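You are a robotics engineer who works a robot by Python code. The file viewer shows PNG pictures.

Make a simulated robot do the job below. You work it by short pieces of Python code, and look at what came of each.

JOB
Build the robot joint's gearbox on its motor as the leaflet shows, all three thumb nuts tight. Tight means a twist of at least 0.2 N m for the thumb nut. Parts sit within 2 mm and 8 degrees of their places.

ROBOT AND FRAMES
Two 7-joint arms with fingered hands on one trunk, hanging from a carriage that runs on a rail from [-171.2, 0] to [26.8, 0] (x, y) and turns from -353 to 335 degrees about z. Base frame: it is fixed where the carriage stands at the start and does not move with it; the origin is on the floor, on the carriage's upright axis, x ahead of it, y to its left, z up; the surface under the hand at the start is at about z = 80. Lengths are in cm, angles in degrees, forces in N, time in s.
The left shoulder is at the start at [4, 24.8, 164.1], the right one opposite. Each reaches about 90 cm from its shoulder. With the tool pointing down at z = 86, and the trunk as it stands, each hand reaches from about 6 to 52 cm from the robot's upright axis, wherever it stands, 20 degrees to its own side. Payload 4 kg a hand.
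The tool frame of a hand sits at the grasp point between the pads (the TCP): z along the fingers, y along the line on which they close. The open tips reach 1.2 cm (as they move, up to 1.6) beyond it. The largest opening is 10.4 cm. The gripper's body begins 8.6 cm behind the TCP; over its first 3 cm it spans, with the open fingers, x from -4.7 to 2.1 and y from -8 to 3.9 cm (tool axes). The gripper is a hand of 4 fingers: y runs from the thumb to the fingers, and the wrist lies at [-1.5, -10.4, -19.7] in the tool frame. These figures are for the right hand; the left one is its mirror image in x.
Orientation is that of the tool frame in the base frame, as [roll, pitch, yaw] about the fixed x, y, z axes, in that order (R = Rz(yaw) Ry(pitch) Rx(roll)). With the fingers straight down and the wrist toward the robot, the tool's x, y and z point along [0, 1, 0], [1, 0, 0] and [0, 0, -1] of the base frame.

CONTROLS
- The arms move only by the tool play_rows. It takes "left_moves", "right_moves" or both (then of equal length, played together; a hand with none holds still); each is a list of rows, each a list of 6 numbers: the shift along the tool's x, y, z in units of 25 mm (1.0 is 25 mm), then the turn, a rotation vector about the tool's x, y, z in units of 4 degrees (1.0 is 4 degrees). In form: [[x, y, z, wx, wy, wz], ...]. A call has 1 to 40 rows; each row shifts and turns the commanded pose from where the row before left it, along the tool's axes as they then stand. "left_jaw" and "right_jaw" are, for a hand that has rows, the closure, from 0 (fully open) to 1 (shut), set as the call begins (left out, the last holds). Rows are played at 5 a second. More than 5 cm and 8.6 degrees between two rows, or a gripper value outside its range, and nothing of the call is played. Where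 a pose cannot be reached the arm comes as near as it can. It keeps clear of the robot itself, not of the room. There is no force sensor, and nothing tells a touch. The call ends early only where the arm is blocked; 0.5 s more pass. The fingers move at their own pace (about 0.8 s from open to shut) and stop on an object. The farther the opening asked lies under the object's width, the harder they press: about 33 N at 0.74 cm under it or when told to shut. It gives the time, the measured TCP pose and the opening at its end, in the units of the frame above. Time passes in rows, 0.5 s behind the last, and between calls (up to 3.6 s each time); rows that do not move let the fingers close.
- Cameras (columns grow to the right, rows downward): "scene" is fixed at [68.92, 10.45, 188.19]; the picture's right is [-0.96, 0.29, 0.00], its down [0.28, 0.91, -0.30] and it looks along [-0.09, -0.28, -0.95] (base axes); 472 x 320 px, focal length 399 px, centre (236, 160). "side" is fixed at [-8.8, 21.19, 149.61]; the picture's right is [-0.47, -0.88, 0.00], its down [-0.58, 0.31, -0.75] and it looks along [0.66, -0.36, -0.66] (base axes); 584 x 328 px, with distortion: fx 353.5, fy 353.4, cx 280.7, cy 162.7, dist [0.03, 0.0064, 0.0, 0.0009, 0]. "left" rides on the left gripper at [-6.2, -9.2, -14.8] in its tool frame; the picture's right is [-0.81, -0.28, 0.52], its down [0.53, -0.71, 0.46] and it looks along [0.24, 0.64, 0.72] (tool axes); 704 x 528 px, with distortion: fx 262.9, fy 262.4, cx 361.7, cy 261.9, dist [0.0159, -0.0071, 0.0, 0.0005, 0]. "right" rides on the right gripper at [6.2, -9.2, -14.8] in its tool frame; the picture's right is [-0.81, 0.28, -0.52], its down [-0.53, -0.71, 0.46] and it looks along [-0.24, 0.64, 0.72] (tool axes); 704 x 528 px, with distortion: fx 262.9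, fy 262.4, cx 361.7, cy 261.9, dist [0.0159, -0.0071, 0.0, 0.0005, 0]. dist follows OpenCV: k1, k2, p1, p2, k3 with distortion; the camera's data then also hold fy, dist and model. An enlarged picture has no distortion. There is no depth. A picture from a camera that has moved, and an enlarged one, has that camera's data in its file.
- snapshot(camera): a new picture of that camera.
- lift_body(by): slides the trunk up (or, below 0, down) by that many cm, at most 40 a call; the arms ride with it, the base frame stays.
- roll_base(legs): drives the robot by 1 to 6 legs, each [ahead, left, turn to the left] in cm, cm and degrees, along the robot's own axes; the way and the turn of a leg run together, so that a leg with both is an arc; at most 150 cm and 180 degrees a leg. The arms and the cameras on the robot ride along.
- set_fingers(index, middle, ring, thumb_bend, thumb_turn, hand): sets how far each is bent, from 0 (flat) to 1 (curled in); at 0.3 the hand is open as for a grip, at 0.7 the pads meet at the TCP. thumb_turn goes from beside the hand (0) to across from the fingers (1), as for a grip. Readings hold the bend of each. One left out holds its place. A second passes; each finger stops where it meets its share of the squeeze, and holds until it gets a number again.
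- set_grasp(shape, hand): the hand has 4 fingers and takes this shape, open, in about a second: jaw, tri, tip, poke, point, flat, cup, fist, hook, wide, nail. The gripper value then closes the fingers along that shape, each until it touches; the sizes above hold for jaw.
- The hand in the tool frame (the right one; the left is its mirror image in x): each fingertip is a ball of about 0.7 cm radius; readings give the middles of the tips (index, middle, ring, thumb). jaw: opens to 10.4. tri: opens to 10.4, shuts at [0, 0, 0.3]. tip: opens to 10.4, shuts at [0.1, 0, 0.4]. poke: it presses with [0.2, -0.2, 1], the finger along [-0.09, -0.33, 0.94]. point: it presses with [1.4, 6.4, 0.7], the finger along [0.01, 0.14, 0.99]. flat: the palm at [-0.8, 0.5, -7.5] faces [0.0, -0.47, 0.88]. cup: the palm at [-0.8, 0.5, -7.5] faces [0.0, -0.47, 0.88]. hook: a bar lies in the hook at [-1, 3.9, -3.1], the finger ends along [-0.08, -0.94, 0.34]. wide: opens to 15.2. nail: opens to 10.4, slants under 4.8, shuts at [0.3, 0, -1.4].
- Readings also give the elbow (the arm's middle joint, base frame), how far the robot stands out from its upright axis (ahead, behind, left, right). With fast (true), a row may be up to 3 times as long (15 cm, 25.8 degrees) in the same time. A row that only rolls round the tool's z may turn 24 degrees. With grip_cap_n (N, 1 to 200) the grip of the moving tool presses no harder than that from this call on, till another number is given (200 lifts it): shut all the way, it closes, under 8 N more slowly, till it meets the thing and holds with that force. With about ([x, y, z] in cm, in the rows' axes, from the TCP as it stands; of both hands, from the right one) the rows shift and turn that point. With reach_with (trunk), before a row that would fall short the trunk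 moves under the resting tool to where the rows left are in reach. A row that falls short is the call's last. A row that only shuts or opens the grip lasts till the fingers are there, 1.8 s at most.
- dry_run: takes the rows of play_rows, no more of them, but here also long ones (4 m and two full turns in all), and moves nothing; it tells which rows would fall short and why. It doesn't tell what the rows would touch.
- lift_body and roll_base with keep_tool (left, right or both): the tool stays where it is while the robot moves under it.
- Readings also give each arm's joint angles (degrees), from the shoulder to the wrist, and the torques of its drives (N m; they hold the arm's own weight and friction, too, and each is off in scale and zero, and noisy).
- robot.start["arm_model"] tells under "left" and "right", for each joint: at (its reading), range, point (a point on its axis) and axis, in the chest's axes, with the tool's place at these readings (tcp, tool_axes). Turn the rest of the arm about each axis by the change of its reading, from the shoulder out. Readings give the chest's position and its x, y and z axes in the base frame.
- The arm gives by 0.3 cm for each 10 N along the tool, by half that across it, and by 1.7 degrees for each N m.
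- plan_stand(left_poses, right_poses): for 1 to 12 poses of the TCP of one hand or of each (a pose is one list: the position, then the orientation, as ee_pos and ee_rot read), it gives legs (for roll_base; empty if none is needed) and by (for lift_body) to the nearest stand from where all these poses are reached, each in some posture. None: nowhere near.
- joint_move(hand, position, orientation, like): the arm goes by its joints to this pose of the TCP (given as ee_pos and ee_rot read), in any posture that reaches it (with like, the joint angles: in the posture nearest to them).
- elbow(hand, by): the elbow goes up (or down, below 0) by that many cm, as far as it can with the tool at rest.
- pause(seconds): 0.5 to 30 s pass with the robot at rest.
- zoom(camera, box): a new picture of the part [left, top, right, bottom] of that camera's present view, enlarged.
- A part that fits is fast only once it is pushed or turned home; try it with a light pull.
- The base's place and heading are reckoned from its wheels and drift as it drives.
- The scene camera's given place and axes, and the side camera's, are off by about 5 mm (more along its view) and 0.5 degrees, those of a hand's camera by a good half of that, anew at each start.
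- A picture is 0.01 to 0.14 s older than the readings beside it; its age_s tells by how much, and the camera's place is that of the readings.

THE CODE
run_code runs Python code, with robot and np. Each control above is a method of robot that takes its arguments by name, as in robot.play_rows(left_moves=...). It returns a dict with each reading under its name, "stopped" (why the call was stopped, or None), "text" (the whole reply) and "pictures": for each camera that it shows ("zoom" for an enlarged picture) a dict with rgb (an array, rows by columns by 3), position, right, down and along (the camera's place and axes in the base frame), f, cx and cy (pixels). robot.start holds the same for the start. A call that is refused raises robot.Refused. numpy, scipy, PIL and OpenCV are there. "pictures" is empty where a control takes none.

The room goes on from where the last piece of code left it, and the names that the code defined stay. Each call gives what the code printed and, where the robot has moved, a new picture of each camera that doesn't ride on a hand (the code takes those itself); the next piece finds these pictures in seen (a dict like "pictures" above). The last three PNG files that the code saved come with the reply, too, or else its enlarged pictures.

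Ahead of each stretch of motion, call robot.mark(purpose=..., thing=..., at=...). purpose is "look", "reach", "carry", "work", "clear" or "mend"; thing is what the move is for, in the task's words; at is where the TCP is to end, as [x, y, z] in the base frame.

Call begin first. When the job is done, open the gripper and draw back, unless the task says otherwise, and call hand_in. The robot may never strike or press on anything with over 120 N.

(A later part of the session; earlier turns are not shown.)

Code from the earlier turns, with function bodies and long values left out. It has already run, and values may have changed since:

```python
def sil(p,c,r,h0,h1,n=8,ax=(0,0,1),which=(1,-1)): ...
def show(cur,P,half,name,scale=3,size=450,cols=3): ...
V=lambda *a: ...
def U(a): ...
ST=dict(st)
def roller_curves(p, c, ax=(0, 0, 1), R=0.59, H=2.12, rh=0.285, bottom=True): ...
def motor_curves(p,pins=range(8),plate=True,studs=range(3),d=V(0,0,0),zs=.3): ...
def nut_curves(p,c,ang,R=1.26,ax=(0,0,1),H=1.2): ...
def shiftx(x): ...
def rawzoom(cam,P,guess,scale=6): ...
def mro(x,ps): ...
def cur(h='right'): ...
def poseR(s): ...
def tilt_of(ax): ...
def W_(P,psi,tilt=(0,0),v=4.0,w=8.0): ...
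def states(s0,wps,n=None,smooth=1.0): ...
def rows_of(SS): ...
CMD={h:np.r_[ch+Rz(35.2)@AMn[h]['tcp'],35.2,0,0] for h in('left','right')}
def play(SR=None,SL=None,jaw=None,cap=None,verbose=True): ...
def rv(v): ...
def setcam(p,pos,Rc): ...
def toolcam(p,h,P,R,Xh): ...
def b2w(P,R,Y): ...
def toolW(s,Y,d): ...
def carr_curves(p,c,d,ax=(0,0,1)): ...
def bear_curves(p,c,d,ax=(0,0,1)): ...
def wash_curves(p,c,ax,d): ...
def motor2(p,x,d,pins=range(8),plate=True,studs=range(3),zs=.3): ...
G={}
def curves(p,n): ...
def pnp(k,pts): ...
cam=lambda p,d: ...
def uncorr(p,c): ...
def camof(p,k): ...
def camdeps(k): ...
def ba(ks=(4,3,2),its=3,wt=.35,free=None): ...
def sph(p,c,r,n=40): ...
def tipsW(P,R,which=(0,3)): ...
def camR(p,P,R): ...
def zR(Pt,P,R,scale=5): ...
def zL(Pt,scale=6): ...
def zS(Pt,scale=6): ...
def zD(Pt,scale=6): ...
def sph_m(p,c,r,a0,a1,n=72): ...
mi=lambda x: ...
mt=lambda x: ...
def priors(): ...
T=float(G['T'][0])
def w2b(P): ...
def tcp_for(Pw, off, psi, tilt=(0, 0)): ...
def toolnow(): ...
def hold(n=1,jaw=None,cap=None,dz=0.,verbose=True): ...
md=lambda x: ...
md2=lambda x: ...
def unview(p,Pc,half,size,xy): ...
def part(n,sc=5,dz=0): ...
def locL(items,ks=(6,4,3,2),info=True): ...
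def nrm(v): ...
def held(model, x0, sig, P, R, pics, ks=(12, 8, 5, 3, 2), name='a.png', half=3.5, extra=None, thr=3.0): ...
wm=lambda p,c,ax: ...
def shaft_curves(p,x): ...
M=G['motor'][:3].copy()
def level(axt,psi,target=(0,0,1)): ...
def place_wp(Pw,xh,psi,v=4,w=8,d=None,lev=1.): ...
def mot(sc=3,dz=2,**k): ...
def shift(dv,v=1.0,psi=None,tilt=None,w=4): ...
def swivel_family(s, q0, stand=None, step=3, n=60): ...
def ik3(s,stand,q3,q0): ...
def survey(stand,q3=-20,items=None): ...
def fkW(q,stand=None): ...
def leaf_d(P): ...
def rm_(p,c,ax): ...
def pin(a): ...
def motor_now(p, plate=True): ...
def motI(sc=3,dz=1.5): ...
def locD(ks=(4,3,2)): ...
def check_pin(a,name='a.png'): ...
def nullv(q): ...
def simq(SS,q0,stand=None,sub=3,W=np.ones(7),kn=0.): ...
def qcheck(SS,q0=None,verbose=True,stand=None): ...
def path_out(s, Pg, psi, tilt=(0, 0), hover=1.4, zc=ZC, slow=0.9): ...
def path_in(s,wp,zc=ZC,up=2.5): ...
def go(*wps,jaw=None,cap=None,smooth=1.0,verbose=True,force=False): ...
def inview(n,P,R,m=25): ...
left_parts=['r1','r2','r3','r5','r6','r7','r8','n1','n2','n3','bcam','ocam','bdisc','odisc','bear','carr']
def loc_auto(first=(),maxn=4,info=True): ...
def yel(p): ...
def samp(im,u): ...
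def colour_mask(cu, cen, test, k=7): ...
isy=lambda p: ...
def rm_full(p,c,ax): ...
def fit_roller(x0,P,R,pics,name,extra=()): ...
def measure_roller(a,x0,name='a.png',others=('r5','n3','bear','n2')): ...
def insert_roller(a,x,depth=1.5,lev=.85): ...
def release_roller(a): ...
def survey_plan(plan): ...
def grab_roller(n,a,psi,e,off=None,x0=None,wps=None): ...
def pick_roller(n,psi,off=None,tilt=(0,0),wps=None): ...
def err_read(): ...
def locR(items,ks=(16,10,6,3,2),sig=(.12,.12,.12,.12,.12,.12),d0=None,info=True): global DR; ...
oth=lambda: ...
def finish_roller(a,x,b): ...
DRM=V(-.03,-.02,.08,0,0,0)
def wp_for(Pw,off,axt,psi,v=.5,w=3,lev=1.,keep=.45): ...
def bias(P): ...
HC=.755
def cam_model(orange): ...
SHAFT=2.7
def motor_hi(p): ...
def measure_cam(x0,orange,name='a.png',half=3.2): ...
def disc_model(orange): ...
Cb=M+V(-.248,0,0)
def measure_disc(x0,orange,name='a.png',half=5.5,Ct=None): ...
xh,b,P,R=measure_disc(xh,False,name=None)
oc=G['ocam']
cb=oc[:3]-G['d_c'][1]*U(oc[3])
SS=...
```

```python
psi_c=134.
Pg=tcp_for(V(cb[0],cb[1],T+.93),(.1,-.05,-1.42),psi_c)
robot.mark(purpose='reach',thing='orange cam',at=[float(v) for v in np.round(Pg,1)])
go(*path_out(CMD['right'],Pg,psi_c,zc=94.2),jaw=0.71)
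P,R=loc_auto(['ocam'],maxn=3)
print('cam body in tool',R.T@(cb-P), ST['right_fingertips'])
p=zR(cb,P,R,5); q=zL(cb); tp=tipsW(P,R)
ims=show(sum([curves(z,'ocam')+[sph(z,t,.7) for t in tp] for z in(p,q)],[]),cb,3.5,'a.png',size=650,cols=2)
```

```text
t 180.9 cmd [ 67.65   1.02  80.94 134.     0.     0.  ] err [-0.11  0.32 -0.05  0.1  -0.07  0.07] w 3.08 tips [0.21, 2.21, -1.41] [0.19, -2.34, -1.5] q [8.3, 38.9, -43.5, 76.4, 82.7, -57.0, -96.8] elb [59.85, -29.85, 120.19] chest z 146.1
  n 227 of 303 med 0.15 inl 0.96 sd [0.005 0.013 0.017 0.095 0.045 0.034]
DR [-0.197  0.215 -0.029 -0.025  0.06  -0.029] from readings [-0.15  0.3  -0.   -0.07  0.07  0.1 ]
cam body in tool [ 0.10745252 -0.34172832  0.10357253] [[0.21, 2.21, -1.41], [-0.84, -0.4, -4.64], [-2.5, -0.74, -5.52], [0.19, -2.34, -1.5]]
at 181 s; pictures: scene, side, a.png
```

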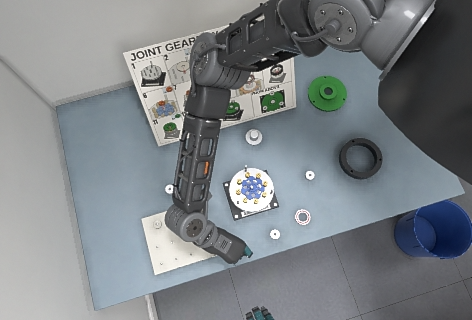

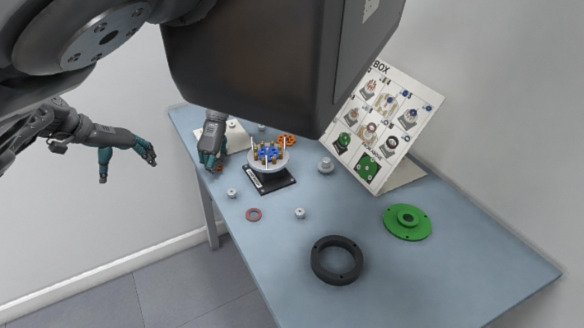

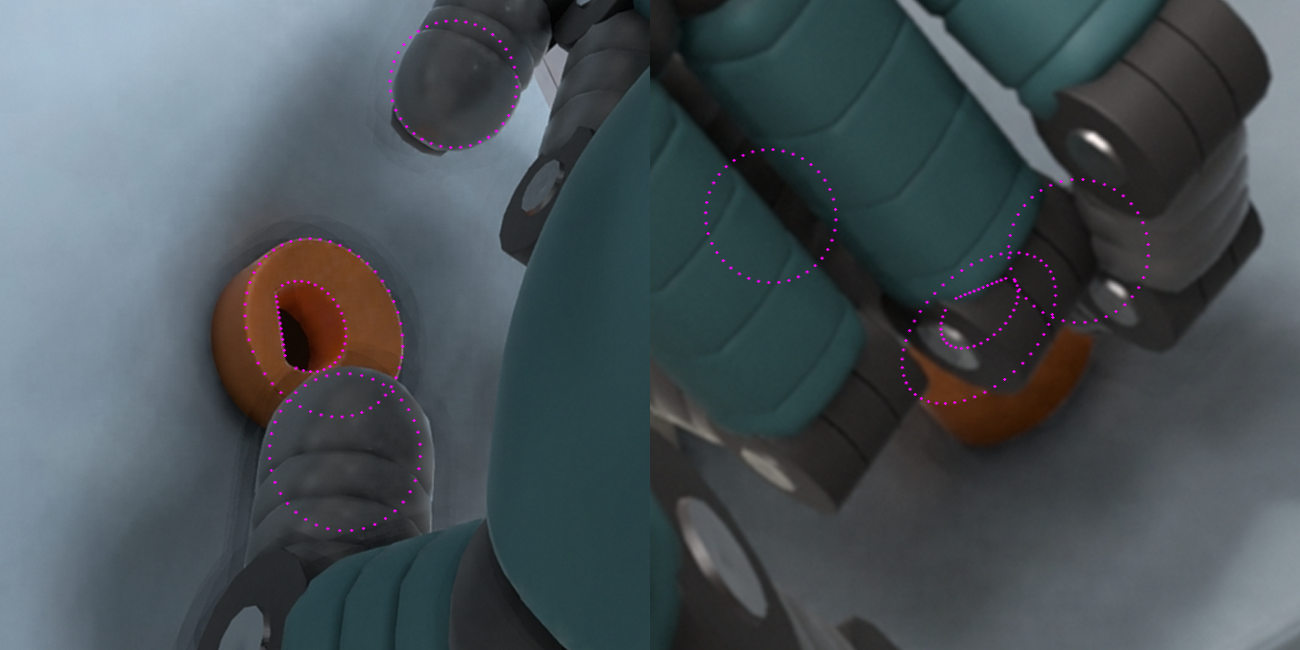

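```python
e=R@(R.T@(cb-P)-V(.2,-.06,0)); e[2]=0
go(shift(e*.8+[0,0,-.9],v=.6),shift(e*.8+[0,0,-1.42],v=.35),smooth=.5)
P,R=loc_auto(['ocam'],maxn=3)
print('cam body in tool',R.T@(cb-P), ST['right_fingertips'])
p=zR(cb,P,R,5); q=zL(cb); tp=tipsW(P,R)
ims=show(sum([curves(z,'ocam')+[sph(z,t,.7) for t in tp] for z in(p,q)],[]),cb,3.5,'a.png',size=650,cols=2)
```

```text
t 182.1 cmd [ 67.86   0.91  79.52 134.     0.     0.  ] err [ 0.01  0.17 -0.15  0.1  -0.14  0.  ] w 3.08 tips [0.21, 2.21, -1.41] [0.19, -2.34, -1.5] q [8.8, 37.1, -43.5, 72.4, 83.2, -56.8, -99.7] elb [59.66, -28.71, 119.74] chest z 146.1
  n 190 of 303 med 0.25 inl 0.9 sd [0.005 0.015 0.017 0.107 0.043 0.037]
DR [-0.126  0.087  0.021 -0.072  0.054  0.02 ] from readings [-0.03  0.15 -0.1  -0.14  0.    0.1 ]
cam body in tool [ 0.14561541  0.0249175  -1.26548859] [[0.21, 2.21, -1.41], [-0.84, -0.4, -4.64], [-2.5, -0.74, -5.52], [0.19, -2.34, -1.5]]
at 182 s; pictures: scene, side, a.png
```

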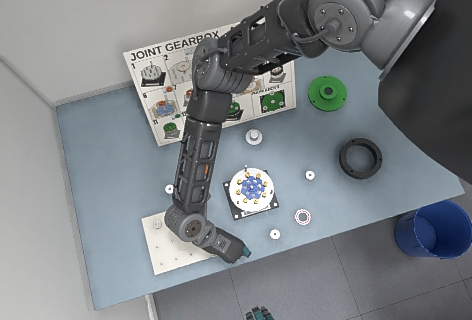

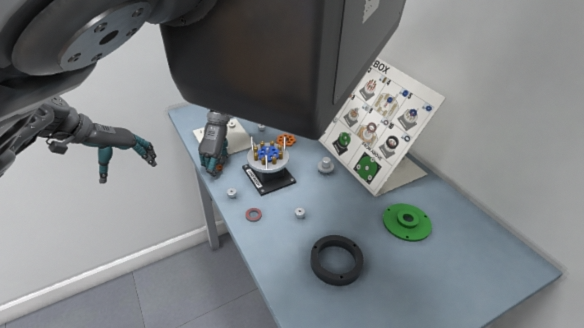

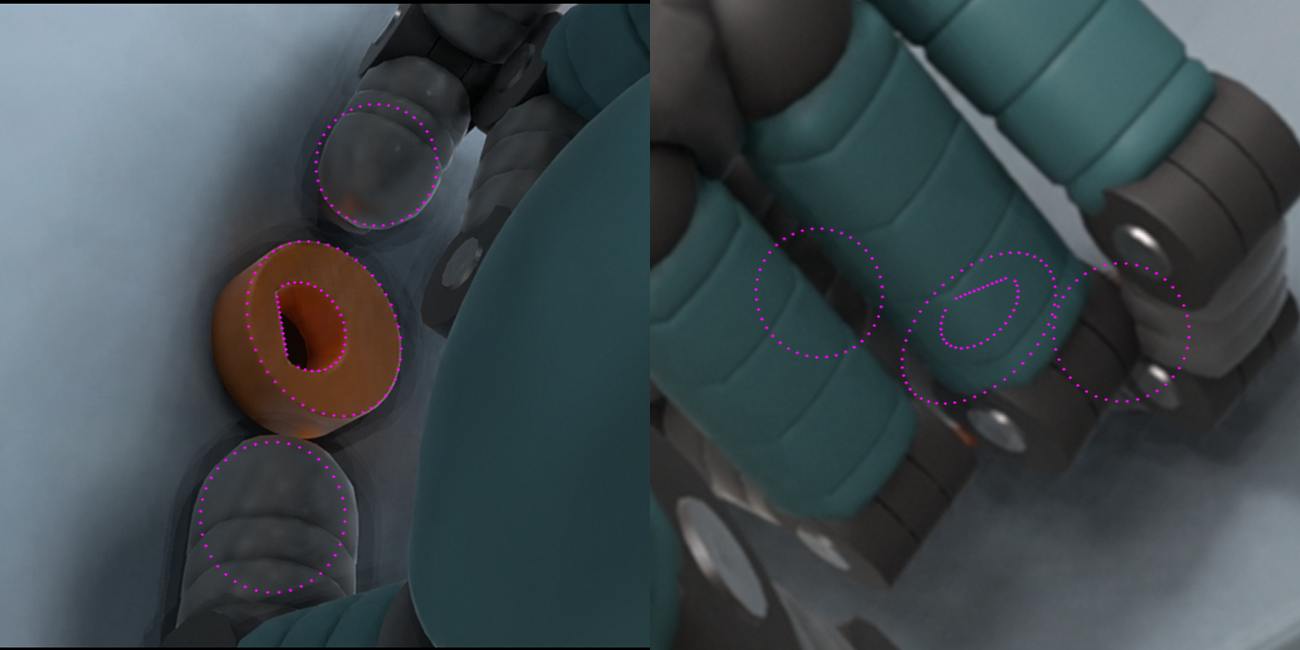

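```python
x0=np.r_[R.T@(oc[:3]-P),0,0,oc[3]]
hold(1,jaw=1.0,cap=4)
robot.mark(purpose='carry',thing='orange cam',at=[58.3,-10.5,89.2])
go(shift([0,0,1.8],v=.8),smooth=.5)
left_parts.remove('ocam')
P,R=toolW(CMD['right'],G['Y'],DRM); cw=P+R@x0[:3]
xh,c,ax=held(cam_model(True),x0,[.2,.2,.2,.12,.12,8],P,R,[zR(cw,P,R,6),zS(cw,6),zD(cw)][:1],ks=(20,12,8,5,3,2),half=2.5,thr=1.5)
```

```text
t 183.6 cmd [ 67.86   0.91  79.52 134.     0.     0.  ] err [ 0.01  0.09 -0.08  0.1  -0.07 -0.07] w 1.5 tips [0.25, 1.46, -1.43] [0.2, -1.57, -1.46] q [8.8, 37.2, -43.5, 72.5, 83.2, -56.8, -99.6] elb [59.35, -29.12, 119.61] chest z 146.1
t 184.8 cmd [ 67.86   0.91  81.32 134.     0.     0.  ] err [-0.04 -0.04 -0.08  0.1  -0.07 -0.07] w 1.5 tips [0.25, 1.46, -1.43] [0.2, -1.57, -1.46] q [7.9, 39.6, -43.0, 77.2, 82.8, -57.3, -96.6] elb [59.93, -30.55, 120.34] chest z 146.1
  n 69 of 117 med 0.92 inl 0.62 sd [0.016 0.023 0.036 0.008 0.008 1.293]
in tool [  0.407  -0.26   -1.27   -0.028   0.21  -86.651] world [67.721  0.489 82.673] tilt [-7.03  9.57]
at 185 s; pictures: scene, side, a.png
```

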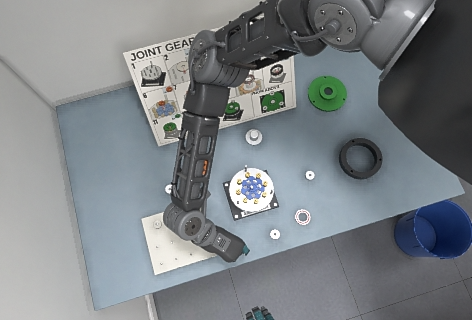

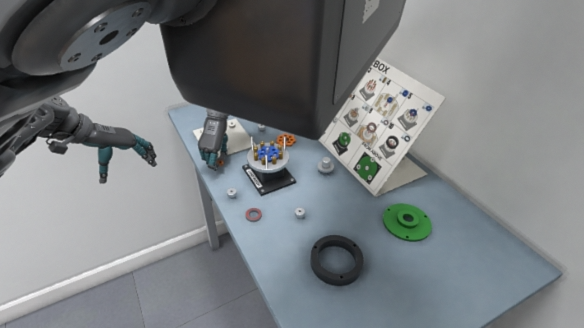

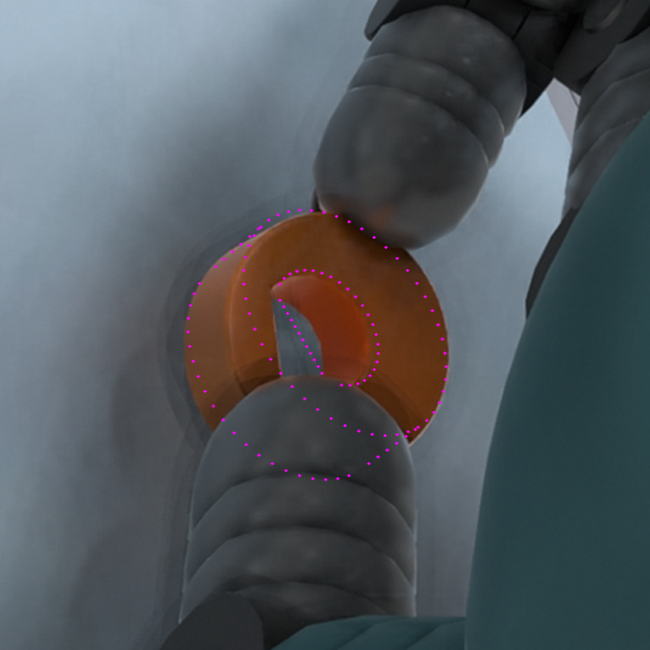

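```python
def occl(L,P,R,rad=.8):
    # mask curve points hidden by index or thumb (as capsules from the tip outward)
    out=[]
    tp=np.array(ST['right_fingertips']); caps=[]
    for i,sg in((0,1),(3,-1)):
        for t in np.linspace(0,2.2,6): caps.append(P+R@(tp[i]+t*V(0,sg*.9,-.42)))
    caps=np.array(caps)
    for c_ in L:
        p=c_[0]; o=np.array(p['position']); d=c_[1]-o; D=np.linalg.norm(d,axis=1); d=d/D[:,None]
        al=(caps-o)@d.T; pe=np.sqrt(np.maximum(((caps-o)**2).sum(1)[:,None]-al**2,0))
        hid=((pe<rad)&(al<D[None,:]+.2)).any(0)
        out.append((p,c_[1],c_[2],c_[3]&~hid))
    return out
def masked(model,P,R,rad=.8): return lambda p,*a: occl(model(p,*a),P,R,rad)
pz=zR(cw,P,R,6)
for sl in (-.2,-.1):
    x1=x0.copy(); x1[4]=sl; x1[1]-=.1
    xh,c,ax=held(masked(cam_model(True),P,R),x1,[.15,.15,.15,.1,.1,4],P,R,[pz],ks=(10,6,4,3,2),half=2.,thr=1.5)
```

```text
n 52 of 83 med 0.43 inl 0.85 sd [0.02  0.03  0.044 0.009 0.016 1.233]
in tool [   0.307   -0.092   -1.109    0.035   -0.192 -104.66 ] world [67.677  0.679 82.512] tilt [ 6.08 -9.17]
  n 53 of 82 med 0.49 inl 0.77 sd [0.019 0.03  0.044 0.009 0.017 1.267]
in tool [   0.316   -0.092   -1.123    0.041   -0.172 -104.738] world [67.67   0.672 82.525] tilt [ 5.09 -8.6 ]
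at 185 s; pictures: a.png
```

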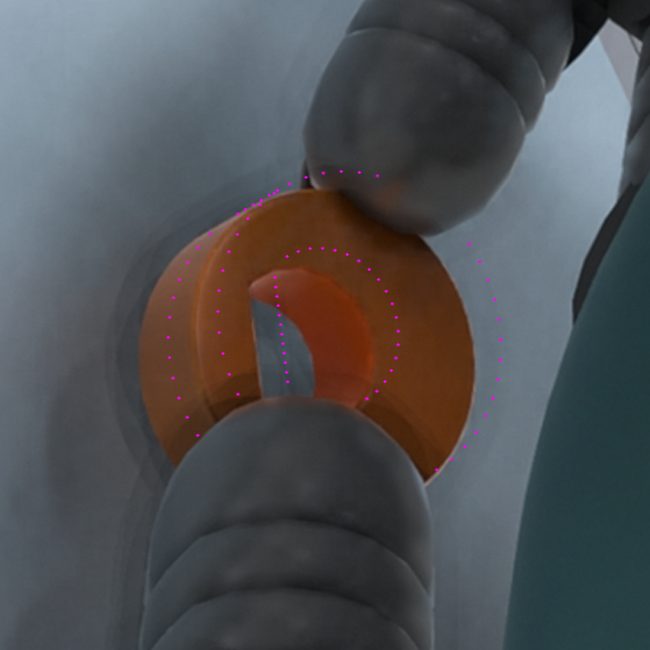

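```python
x1=xh.copy(); x1[:3]+=V(.1,-.18,0)
xh,c,ax=held(masked(cam_model(True),P,R),x1,[.15,.15,.1,.1,.1,4],P,R,[pz],ks=(14,10,6,4,3,2),half=2.,thr=2.5)
```

```text
n 79 of 81 med 0.23 inl 0.85 sd [0.012 0.02  0.029 0.007 0.011 0.94 ]
in tool [   0.451   -0.347   -1.164   -0.004   -0.166 -104.515] world [67.75   0.396 82.566] tilt [ 6.67 -6.59]
at 185 s; pictures: a.png
```

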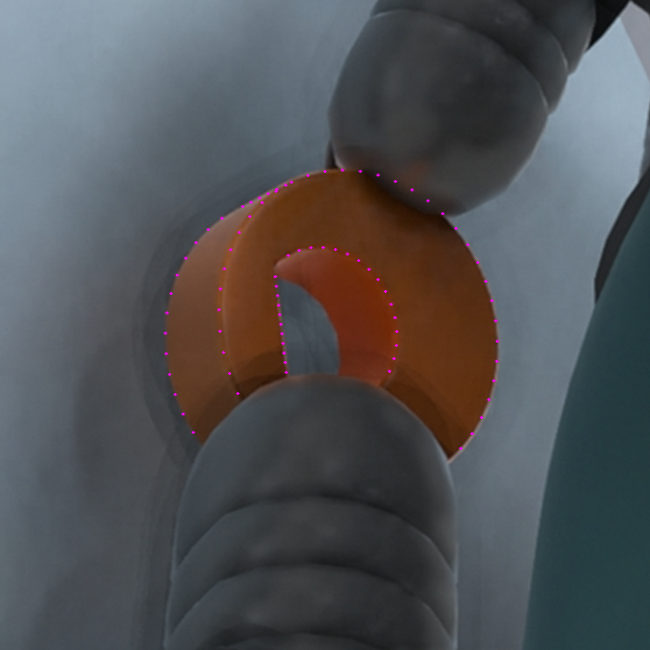

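```python
psi_p=CMD['right'][3]+180-(xh[5]%360)
DR=DRM.copy()
wp=wp_for(M+[0,0,SHAFT+.45+HC],xh[:3],V(xh[3],xh[4],-1),psi_p,v=1.2,w=4); print(SHAFT,wp)
go(*path_in(CMD['right'],wp,zc=94.4,up=2.0))
def measure_cam(x0,orange,name='a.png',half=3.2):
    locL([motI(6,2)]+[part(n,6) for n in oth()],info=False)
    P,R=locR([motI(2.5,1)]+[part(n) for n in oth()]); c_=P+R@x0[:3]
    ps=[zR(c_,P,R,5),zL(c_),zD(c_)]
    x,c,ax=held(masked(cam_model(orange),P,R),x0,[.12,.12,.12,.08,.08,4],P,R,ps,ks=(12,8,5,3,2),half=half,name=name,thr=2.2,extra=[sil(p,M,.45,.5,2.5,12) for p in ps])
    b=c-ax*HC-M; print('bottom of the hole from the shaft',np.round(b,3),'flat off',round(x[5]-180,1)); return x,b
x0=xh.copy(); x0[5]=180
xh,b=measure_cam(x0,True)
```

```text
2.7 (array([ 58.7970173 , -10.67790802,  90.16140138,  58.51499012,  -8.144126  ,   4.72813524]), 1.2, 4)
t 188.9 cmd [ 58.8  -10.68  90.16  58.51  -8.14   4.73] err [-0.04  0.04 -0.09  0.19  0.2   0.1 ] w 1.5 tips [0.25, 1.46, -1.43] [0.2, -1.57, -1.46] q [-50.0, 45.0, -9.5, 124.7, 13.4, -37.8, 14.7] elb [44.34, -45.61, 128.88] chest z 146.1
  n 590 of 766 med 0.34 inl 0.86 sd [0.005 0.003 0.011 0.024 0.03  0.014]
DR [-0.08   0.054  0.046  0.137  0.243  0.046] from readings [-0.08  0.02 -0.04  0.21  0.13  0.17]
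  n 246 of 249 med 0.46 inl 0.92 sd [0.004 0.004 0.004 0.006 0.007 1.01 ]
in tool [  0.445  -0.277  -1.065   0.018  -0.142 179.298] world [ 58.292 -10.412  91.304] tilt [-0.12  1.63]
bottom of the hole from the shaft [-0.009  0.09   3.01 ] flat off -0.7
at 189 s; pictures: scene, side, a.png
```

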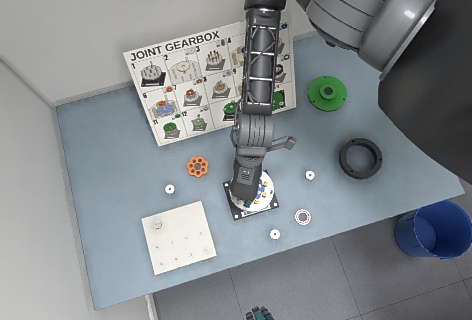

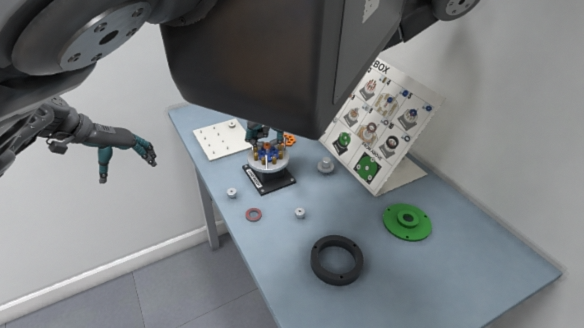

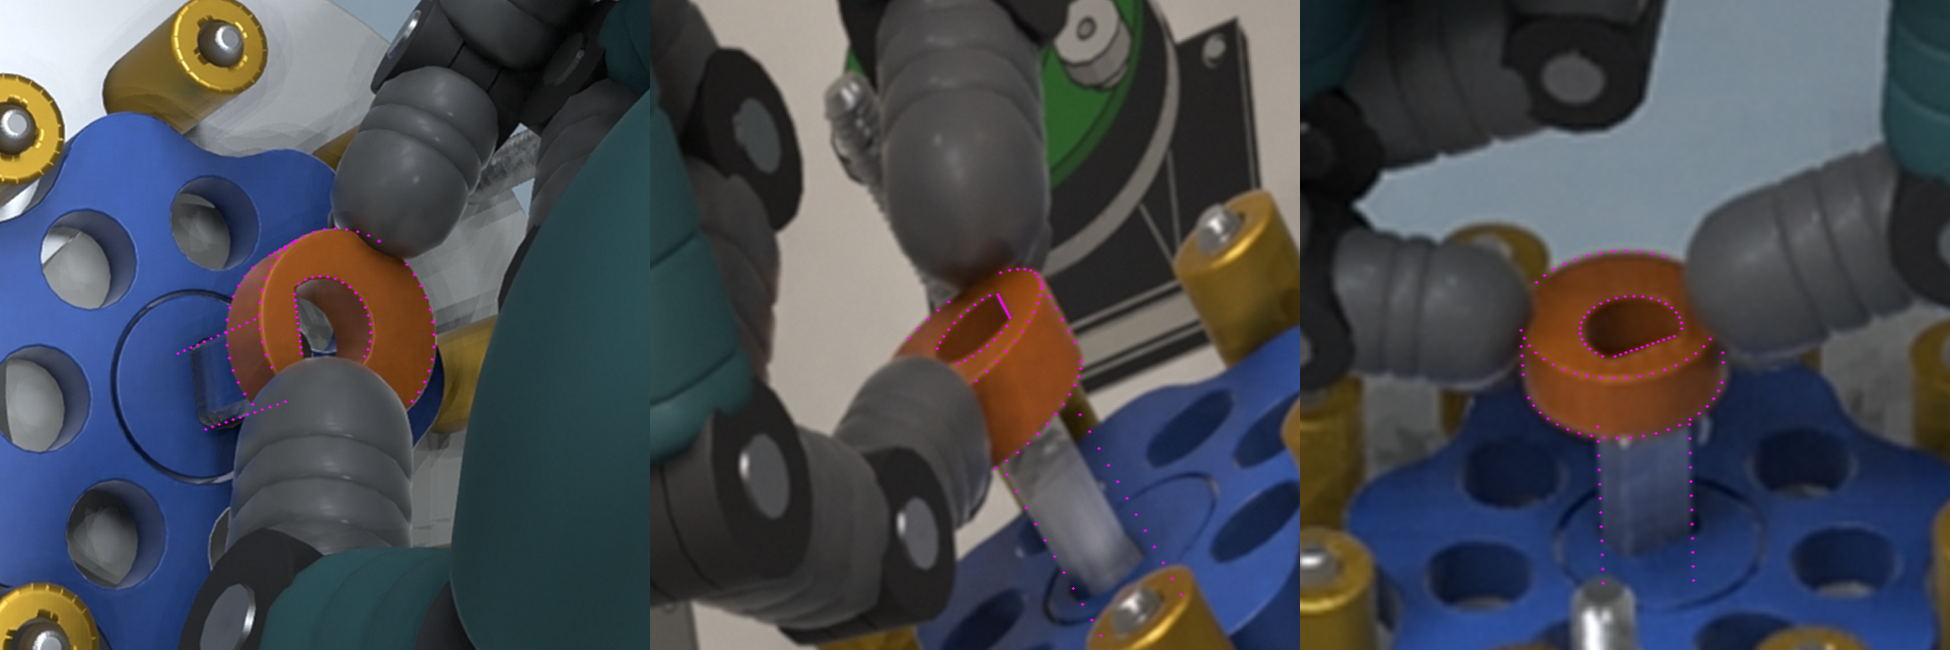

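```python
wp=wp_for(M+[0,0,2.62+HC],xh[:3],V(xh[3],xh[4],-1),CMD['right'][3]+.5,v=.2,w=2,lev=.7,keep=.8)
d=wp[0]-CMD['right']; print(d)
w1=(wp[0]+[0,0,.25,0,0,0],.2,2)
go(w1,wp,smooth=.4)
xh,b=measure_cam(xh,True)
```

```text
[-0.00042627 -0.07139699 -0.39975713  0.5         1.13201777  0.0805052 ]
t 190.0 cmd [ 58.8  -10.75  89.76  59.01  -7.01   4.81] err [-0.06  0.02  0.06 -0.08 -0.18  0.11] w 1.5 tips [0.25, 1.46, -1.43] [0.2, -1.57, -1.46] q [-49.9, 45.4, -9.7, 123.8, 14.1, -36.1, 14.4] elb [44.37, -45.67, 128.7] chest z 146.1
  n 587 of 763 med 0.33 inl 0.86 sd [0.004 0.003 0.011 0.024 0.029 0.014]
DR [-0.107  0.095  0.083 -0.255  0.207 -0.049] from readings [-0.1  -0.    0.11 -0.19  0.1  -0.08]
  n 247 of 248 med 0.41 inl 0.95 sd [0.003 0.004 0.004 0.006 0.006 0.937]
in tool [  0.437  -0.277  -1.061   0.025  -0.148 180.593] world [ 58.272 -10.464  90.94 ] tilt [-0.51  0.78]
bottom of the hole from the shaft [-0.023  0.049  2.646] flat off 0.6
at 190 s; pictures: scene, side, a.png
```

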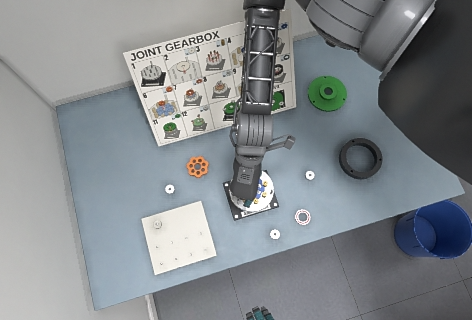

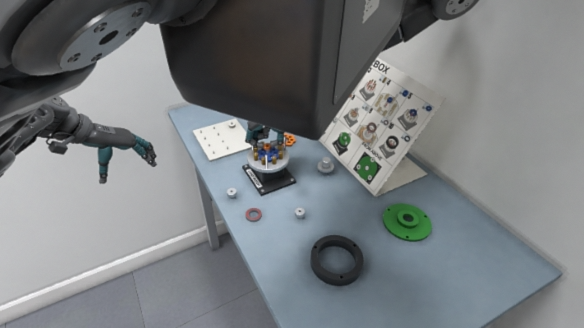

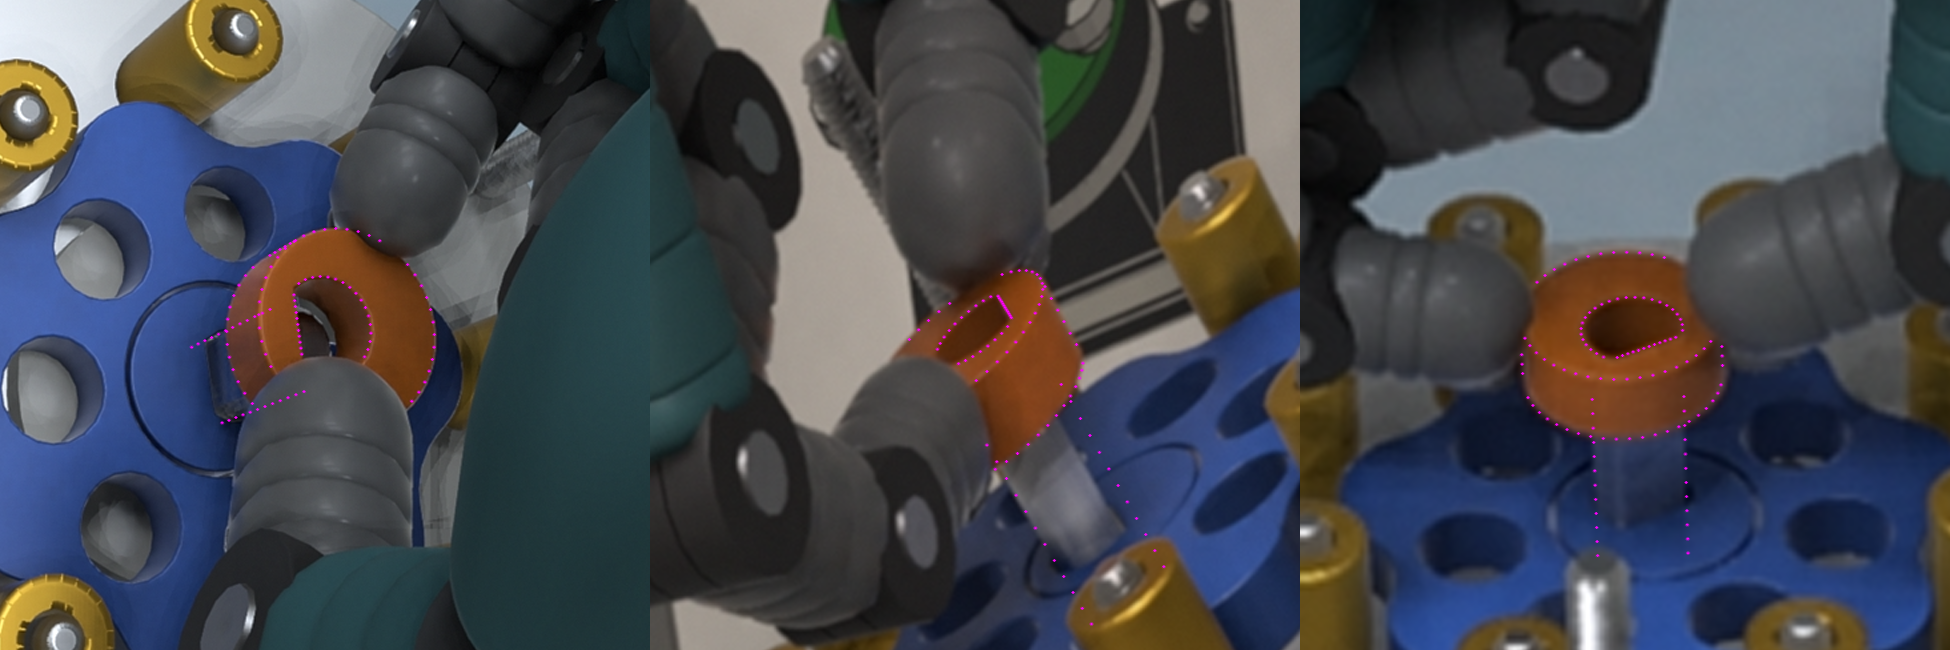

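```python
go(shift([.02,-.04,-.08],v=.15),shift([.02,-.04,-.5],v=.2),smooth=.3)
xh,b=measure_cam(xh,True)
```

```text
t 191.0 cmd [ 58.82 -10.79  89.26  59.01  -7.01   4.81] err [-0.09  0.1  -0.04 -0.08 -0.18  0.11] w 1.5 tips [0.25, 1.46, -1.43] [0.2, -1.57, -1.46] q [-49.4, 45.1, -10.3, 122.9, 14.0, -35.6, 14.1] elb [44.39, -45.28, 128.64] chest z 146.1
  n 579 of 764 med 0.32 inl 0.87 sd [0.004 0.003 0.01  0.023 0.028 0.013]
DR [-0.125  0.084  0.116 -0.247  0.19  -0.071] from readings [-0.13  0.08  0.01 -0.19  0.1  -0.08]
  n 245 of 249 med 0.35 inl 0.92 sd [0.003 0.004 0.004 0.006 0.007 0.968]
in tool [  0.437  -0.281  -1.065   0.024  -0.153 181.674] world [ 58.271 -10.519  90.477] tilt [-0.64  0.51]
bottom of the hole from the shaft [-0.023 -0.002  2.183] flat off 1.7
at 191 s; pictures: scene, side, a.png
```

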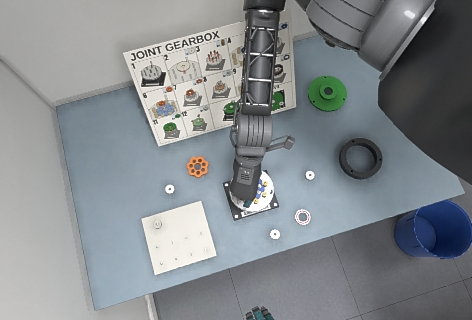

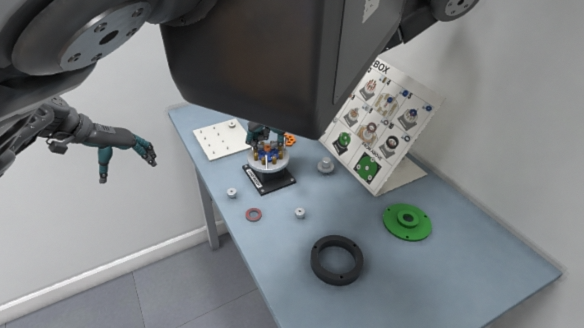

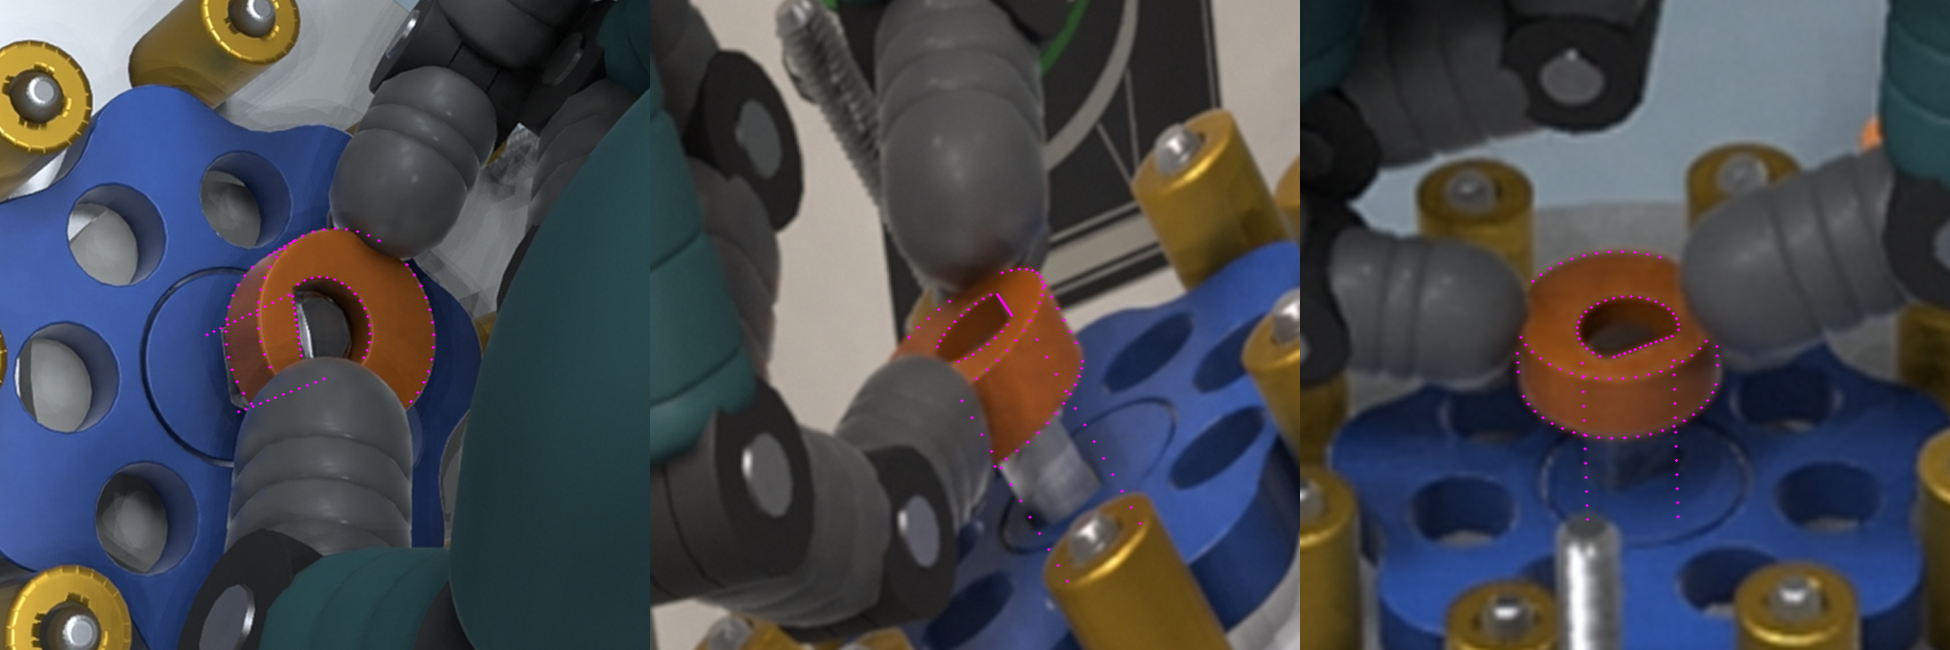

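```python
go(shift([.01,0,-.13],v=.2),smooth=.2)
robot.mark(purpose='clear',thing='orange cam',at=[float(v) for v in np.round(CMD['right'][:3],1)])
hold(2,jaw=0.77)
P,R=toolW(CMD['right'],G['Y'],DR); c=M+[0,0,.405+2*HC]
ps=[zR(c,P,R,5),zL(c),zD(c)]
ims=show(sum([cam_model(True)(p,c,V(0,0,1),180) for p in ps],[]),c,3.2,'a.png',size=650)
```

```text
t 191.7 cmd [ 58.83 -10.79  89.13  59.01  -7.01   4.81] err [-0.1   0.1   0.09 -0.08 -0.18  0.11] w 1.49 tips [0.25, 1.46, -1.43] [0.2, -1.57, -1.46] q [-49.1, 45.0, -10.5, 122.6, 14.0, -35.6, 14.1] elb [44.3, -45.56, 128.53] chest z 146.1
t 192.9 cmd [ 58.83 -10.79  89.13  59.01  -7.01   4.81] err [-0.09  0.11  0.07 -0.08 -0.18  0.11] w 2.38 tips [0.19, 1.86, -1.36] [0.28, -1.95, -1.49] q [-49.1, 45.0, -10.5, 122.6, 14.0, -35.6, 14.1] elb [44.3, -45.56, 128.53] chest z 146.1
at 193 s; pictures: scene, side, a.png
```

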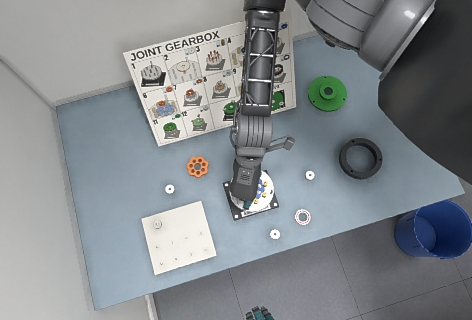

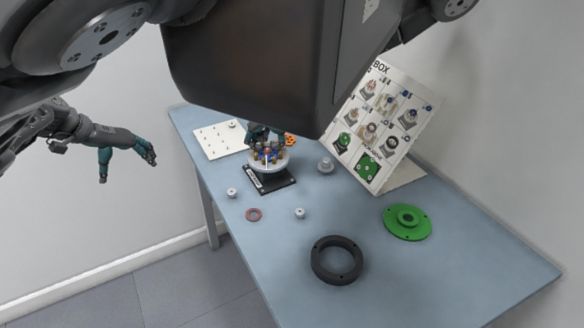

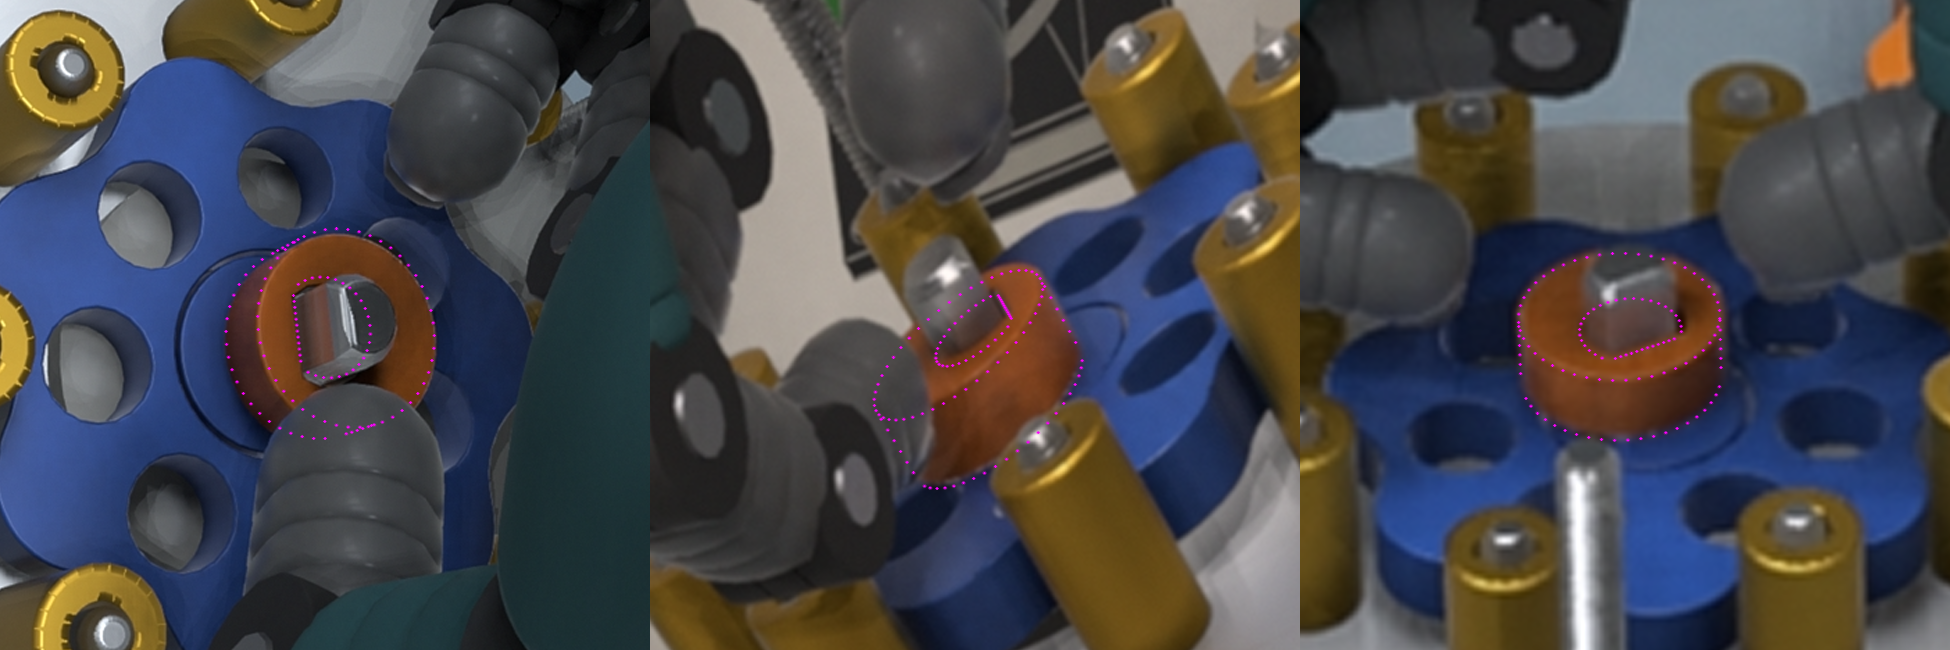

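```python
od=G['odisc']; print(od)
psi_d=od[3]-360/7-90
Pg=tcp_for(od[:3],(-.84,-.04,-.72),psi_d)
robot.mark(purpose='reach',thing='orange disc',at=[float(v) for v in np.round(Pg,1)])
L=path_out(CMD['right'],Pg,psi_d,zc=94.2,hover=1.5)
qcheck(states(CMD['right'],L))
go(*L)
P,R=loc_auto(['odisc'],maxn=3); c_=od[:3]
print('disc in tool',R.T@(c_-P))
p=zR(c_,P,R,4); q=zS(c_,6)
tp=tipsW(P,R)
ims=show(curves(p,'odisc')+[sph(p,t,.7) for t in tp]+curves(q,'odisc')+[sph(q,t,.7) for t in tp],c_,5,'a.png',size=650,cols=2)
```

```text
[ 70.17429774 -22.65724078  80.79694649 182.27156192]
BAD end [-47  45  -4  96  20  -8  21] j1min -64 j2 43 47 j4 95 129 |j5| 19 j6 -36 -8 |j7| 22 elbow y -47 step 7 rows 11
t 195.4 cmd [ 69.65 -22.06  81.58  40.84   0.     0.  ] err [-0.19  0.15  0.11  0.16  0.28 -0.02] w 2.43 tips [0.21, 1.99, -1.41] [0.28, -1.95, -1.49] q [-46.7, 44.4, -4.1, 95.8, 19.7, -8.3, 20.6] elb [44.87, -44.95, 128.31] chest z 146.09
  n 164 of 570 med 0.33 inl 0.96 sd [0.012 0.003 0.019 0.097 0.099 0.07 ]
DR [-0.159  0.126  0.083  0.253 -0.093  0.137] from readings [-0.23  0.13  0.16  0.28 -0.02  0.16]
disc in tool [-1.04094699 -0.00850464  0.86101461]
at 195 s; pictures: scene, side, a.png
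```

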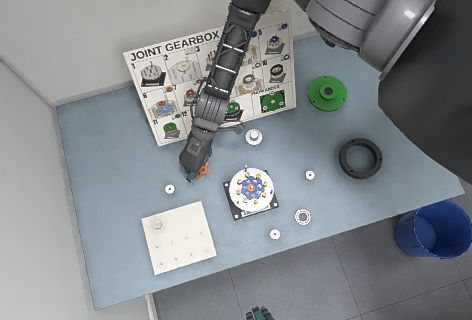

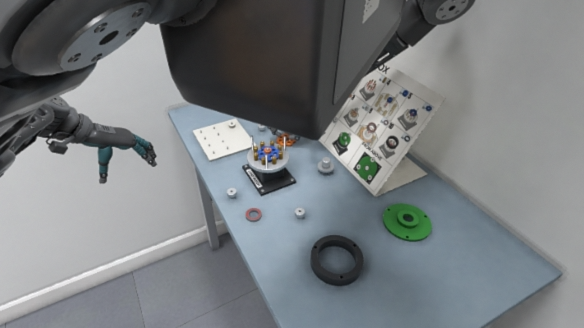

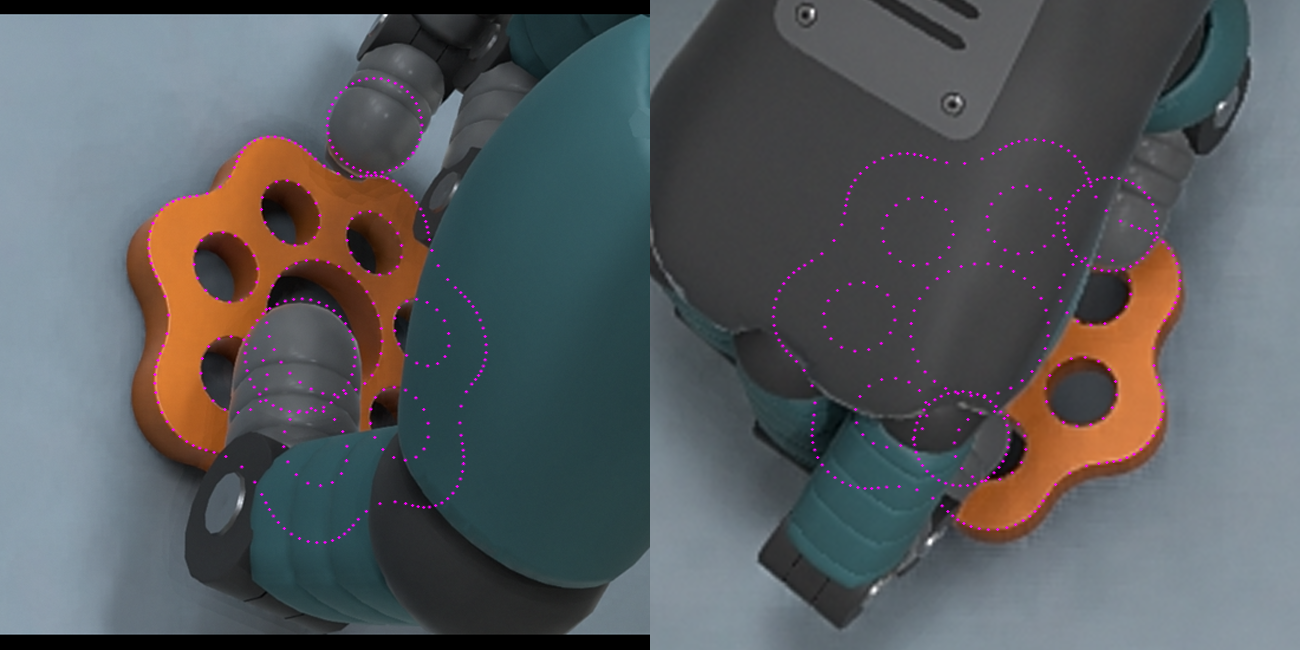

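```python
e=R@(R.T@(c_-P)-V(-.83,-.03,0)); e[2]=0
go(shift(e*.8+[0,0,-1.05],v=.5),smooth=.5,jaw=0.545)
P,R=loc_auto(['odisc'],maxn=3)
print('disc in tool',R.T@(c_-P),ST['right_fingertips'])
p=zR(c_,P,R,4); q=zS(c_,6)
tp=tipsW(P,R)
ims=show(curves(p,'odisc')+[sph(p,t,.7) for t in tp]+curves(q,'odisc')+[sph(q,t,.7) for t in tp],c_,5,'a.png',size=650,cols=2)
```

```text
t 196.6 cmd [ 69.77 -22.18  80.53  40.84   0.     0.  ] err [-0.1   0.13  0.06  0.16  0.28 -0.02] w 4.87 tips [0.09, 3.17, -1.35] [0.0, -3.09, -1.39] q [-44.7, 44.3, -5.9, 93.2, 19.9, -7.1, 20.4] elb [45.03, -44.77, 127.42] chest z 146.09
  n 191 of 470 med 0.27 inl 0.97 sd [0.011 0.002 0.015 0.087 0.09  0.063]
DR [-0.106  0.078  0.08   0.219 -0.081  0.087] from readings [-0.14  0.11  0.11  0.28 -0.02  0.16]
disc in tool [-0.80065397 -0.03163687 -0.1921423 ] [[0.09, 3.17, -1.35], [-0.96, -0.37, -4.79], [-2.45, -0.66, -5.63], [0.0, -3.09, -1.39]]
at 197 s; pictures: scene, side, a.png
```

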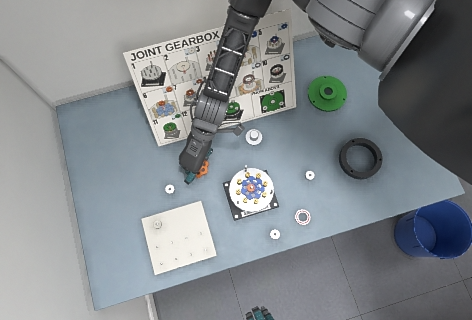

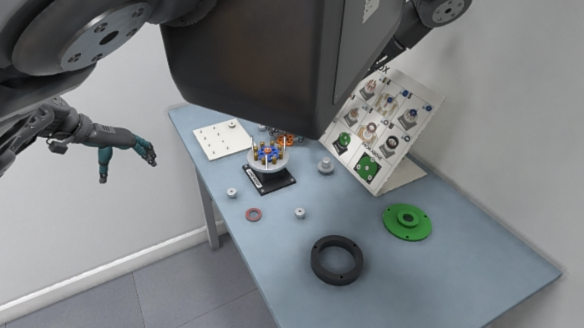

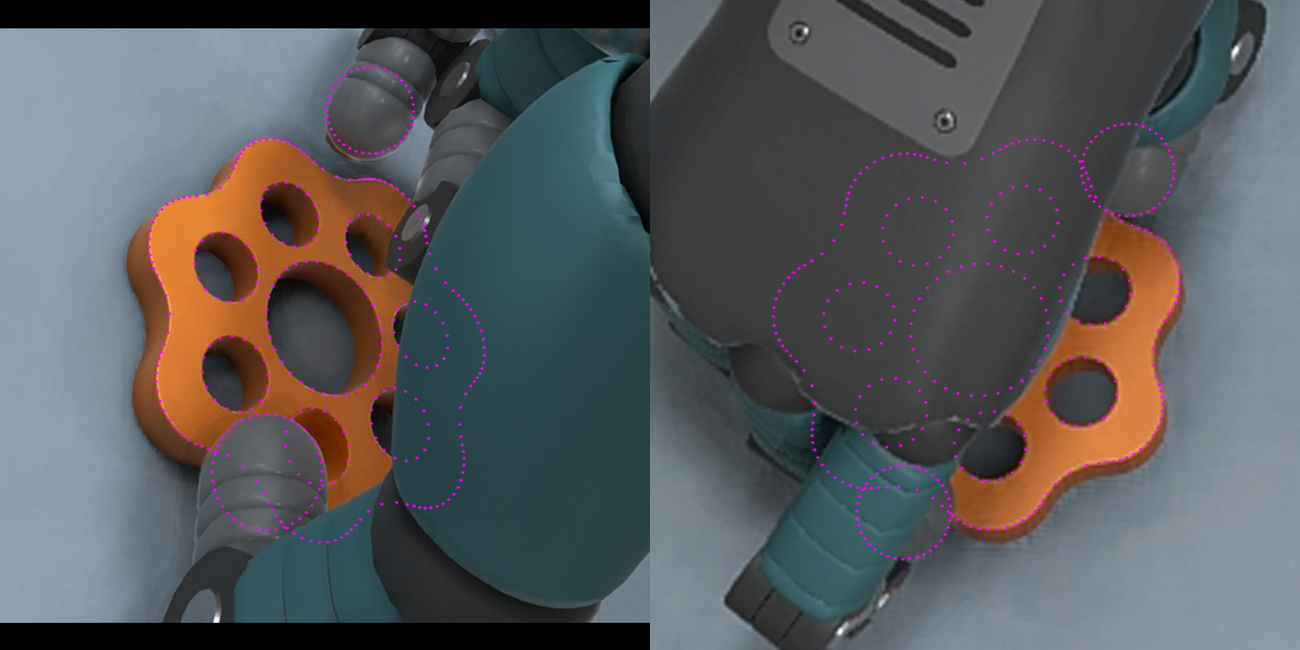

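```python
e=R@V(.0,-.06,0); e[2]=0
go(shift(e+[0,0,-.15],v=.2),shift(e+[0,0,-.66],v=.3),smooth=.4)
P,R=loc_auto(['odisc'],maxn=3)
print('disc in tool',R.T@(c_-P),ST['right_fingertips'])
p=zR(c_,P,R,4); q=zS(c_,6)
tp=tipsW(P,R)
ims=show(curves(p,'odisc')+[sph(p,t,.7) for t in tp]+curves(q,'odisc')+[sph(q,t,.7) for t in tp],c_,5,'a.png',size=650,cols=2)
```

```text
t 197.6 cmd [ 69.73 -22.21  79.87  40.84   0.     0.  ] err [-0.13  0.11  0.12  0.16  0.28 -0.02] w 4.8 tips [0.15, 3.01, -1.41] [0.0, -3.09, -1.39] q [-44.0, 44.0, -6.6, 92.1, 19.8, -6.4, 20.3] elb [45.33, -44.48, 126.82] chest z 146.09
  n 181 of 284 med 0.34 inl 0.92 sd [0.012 0.003 0.015 0.091 0.093 0.069]
DR [-0.08   0.105  0.22   0.266 -0.08  -0.049] from readings [-0.17  0.09  0.17  0.28 -0.02  0.16]
disc in tool [-0.80299379 -0.00509503 -0.71198876] [[0.15, 3.01, -1.41], [-0.96, -0.37, -4.79], [-2.45, -0.66, -5.63], [0.0, -3.09, -1.39]]
at 198 s; pictures: scene, side, a.png
```

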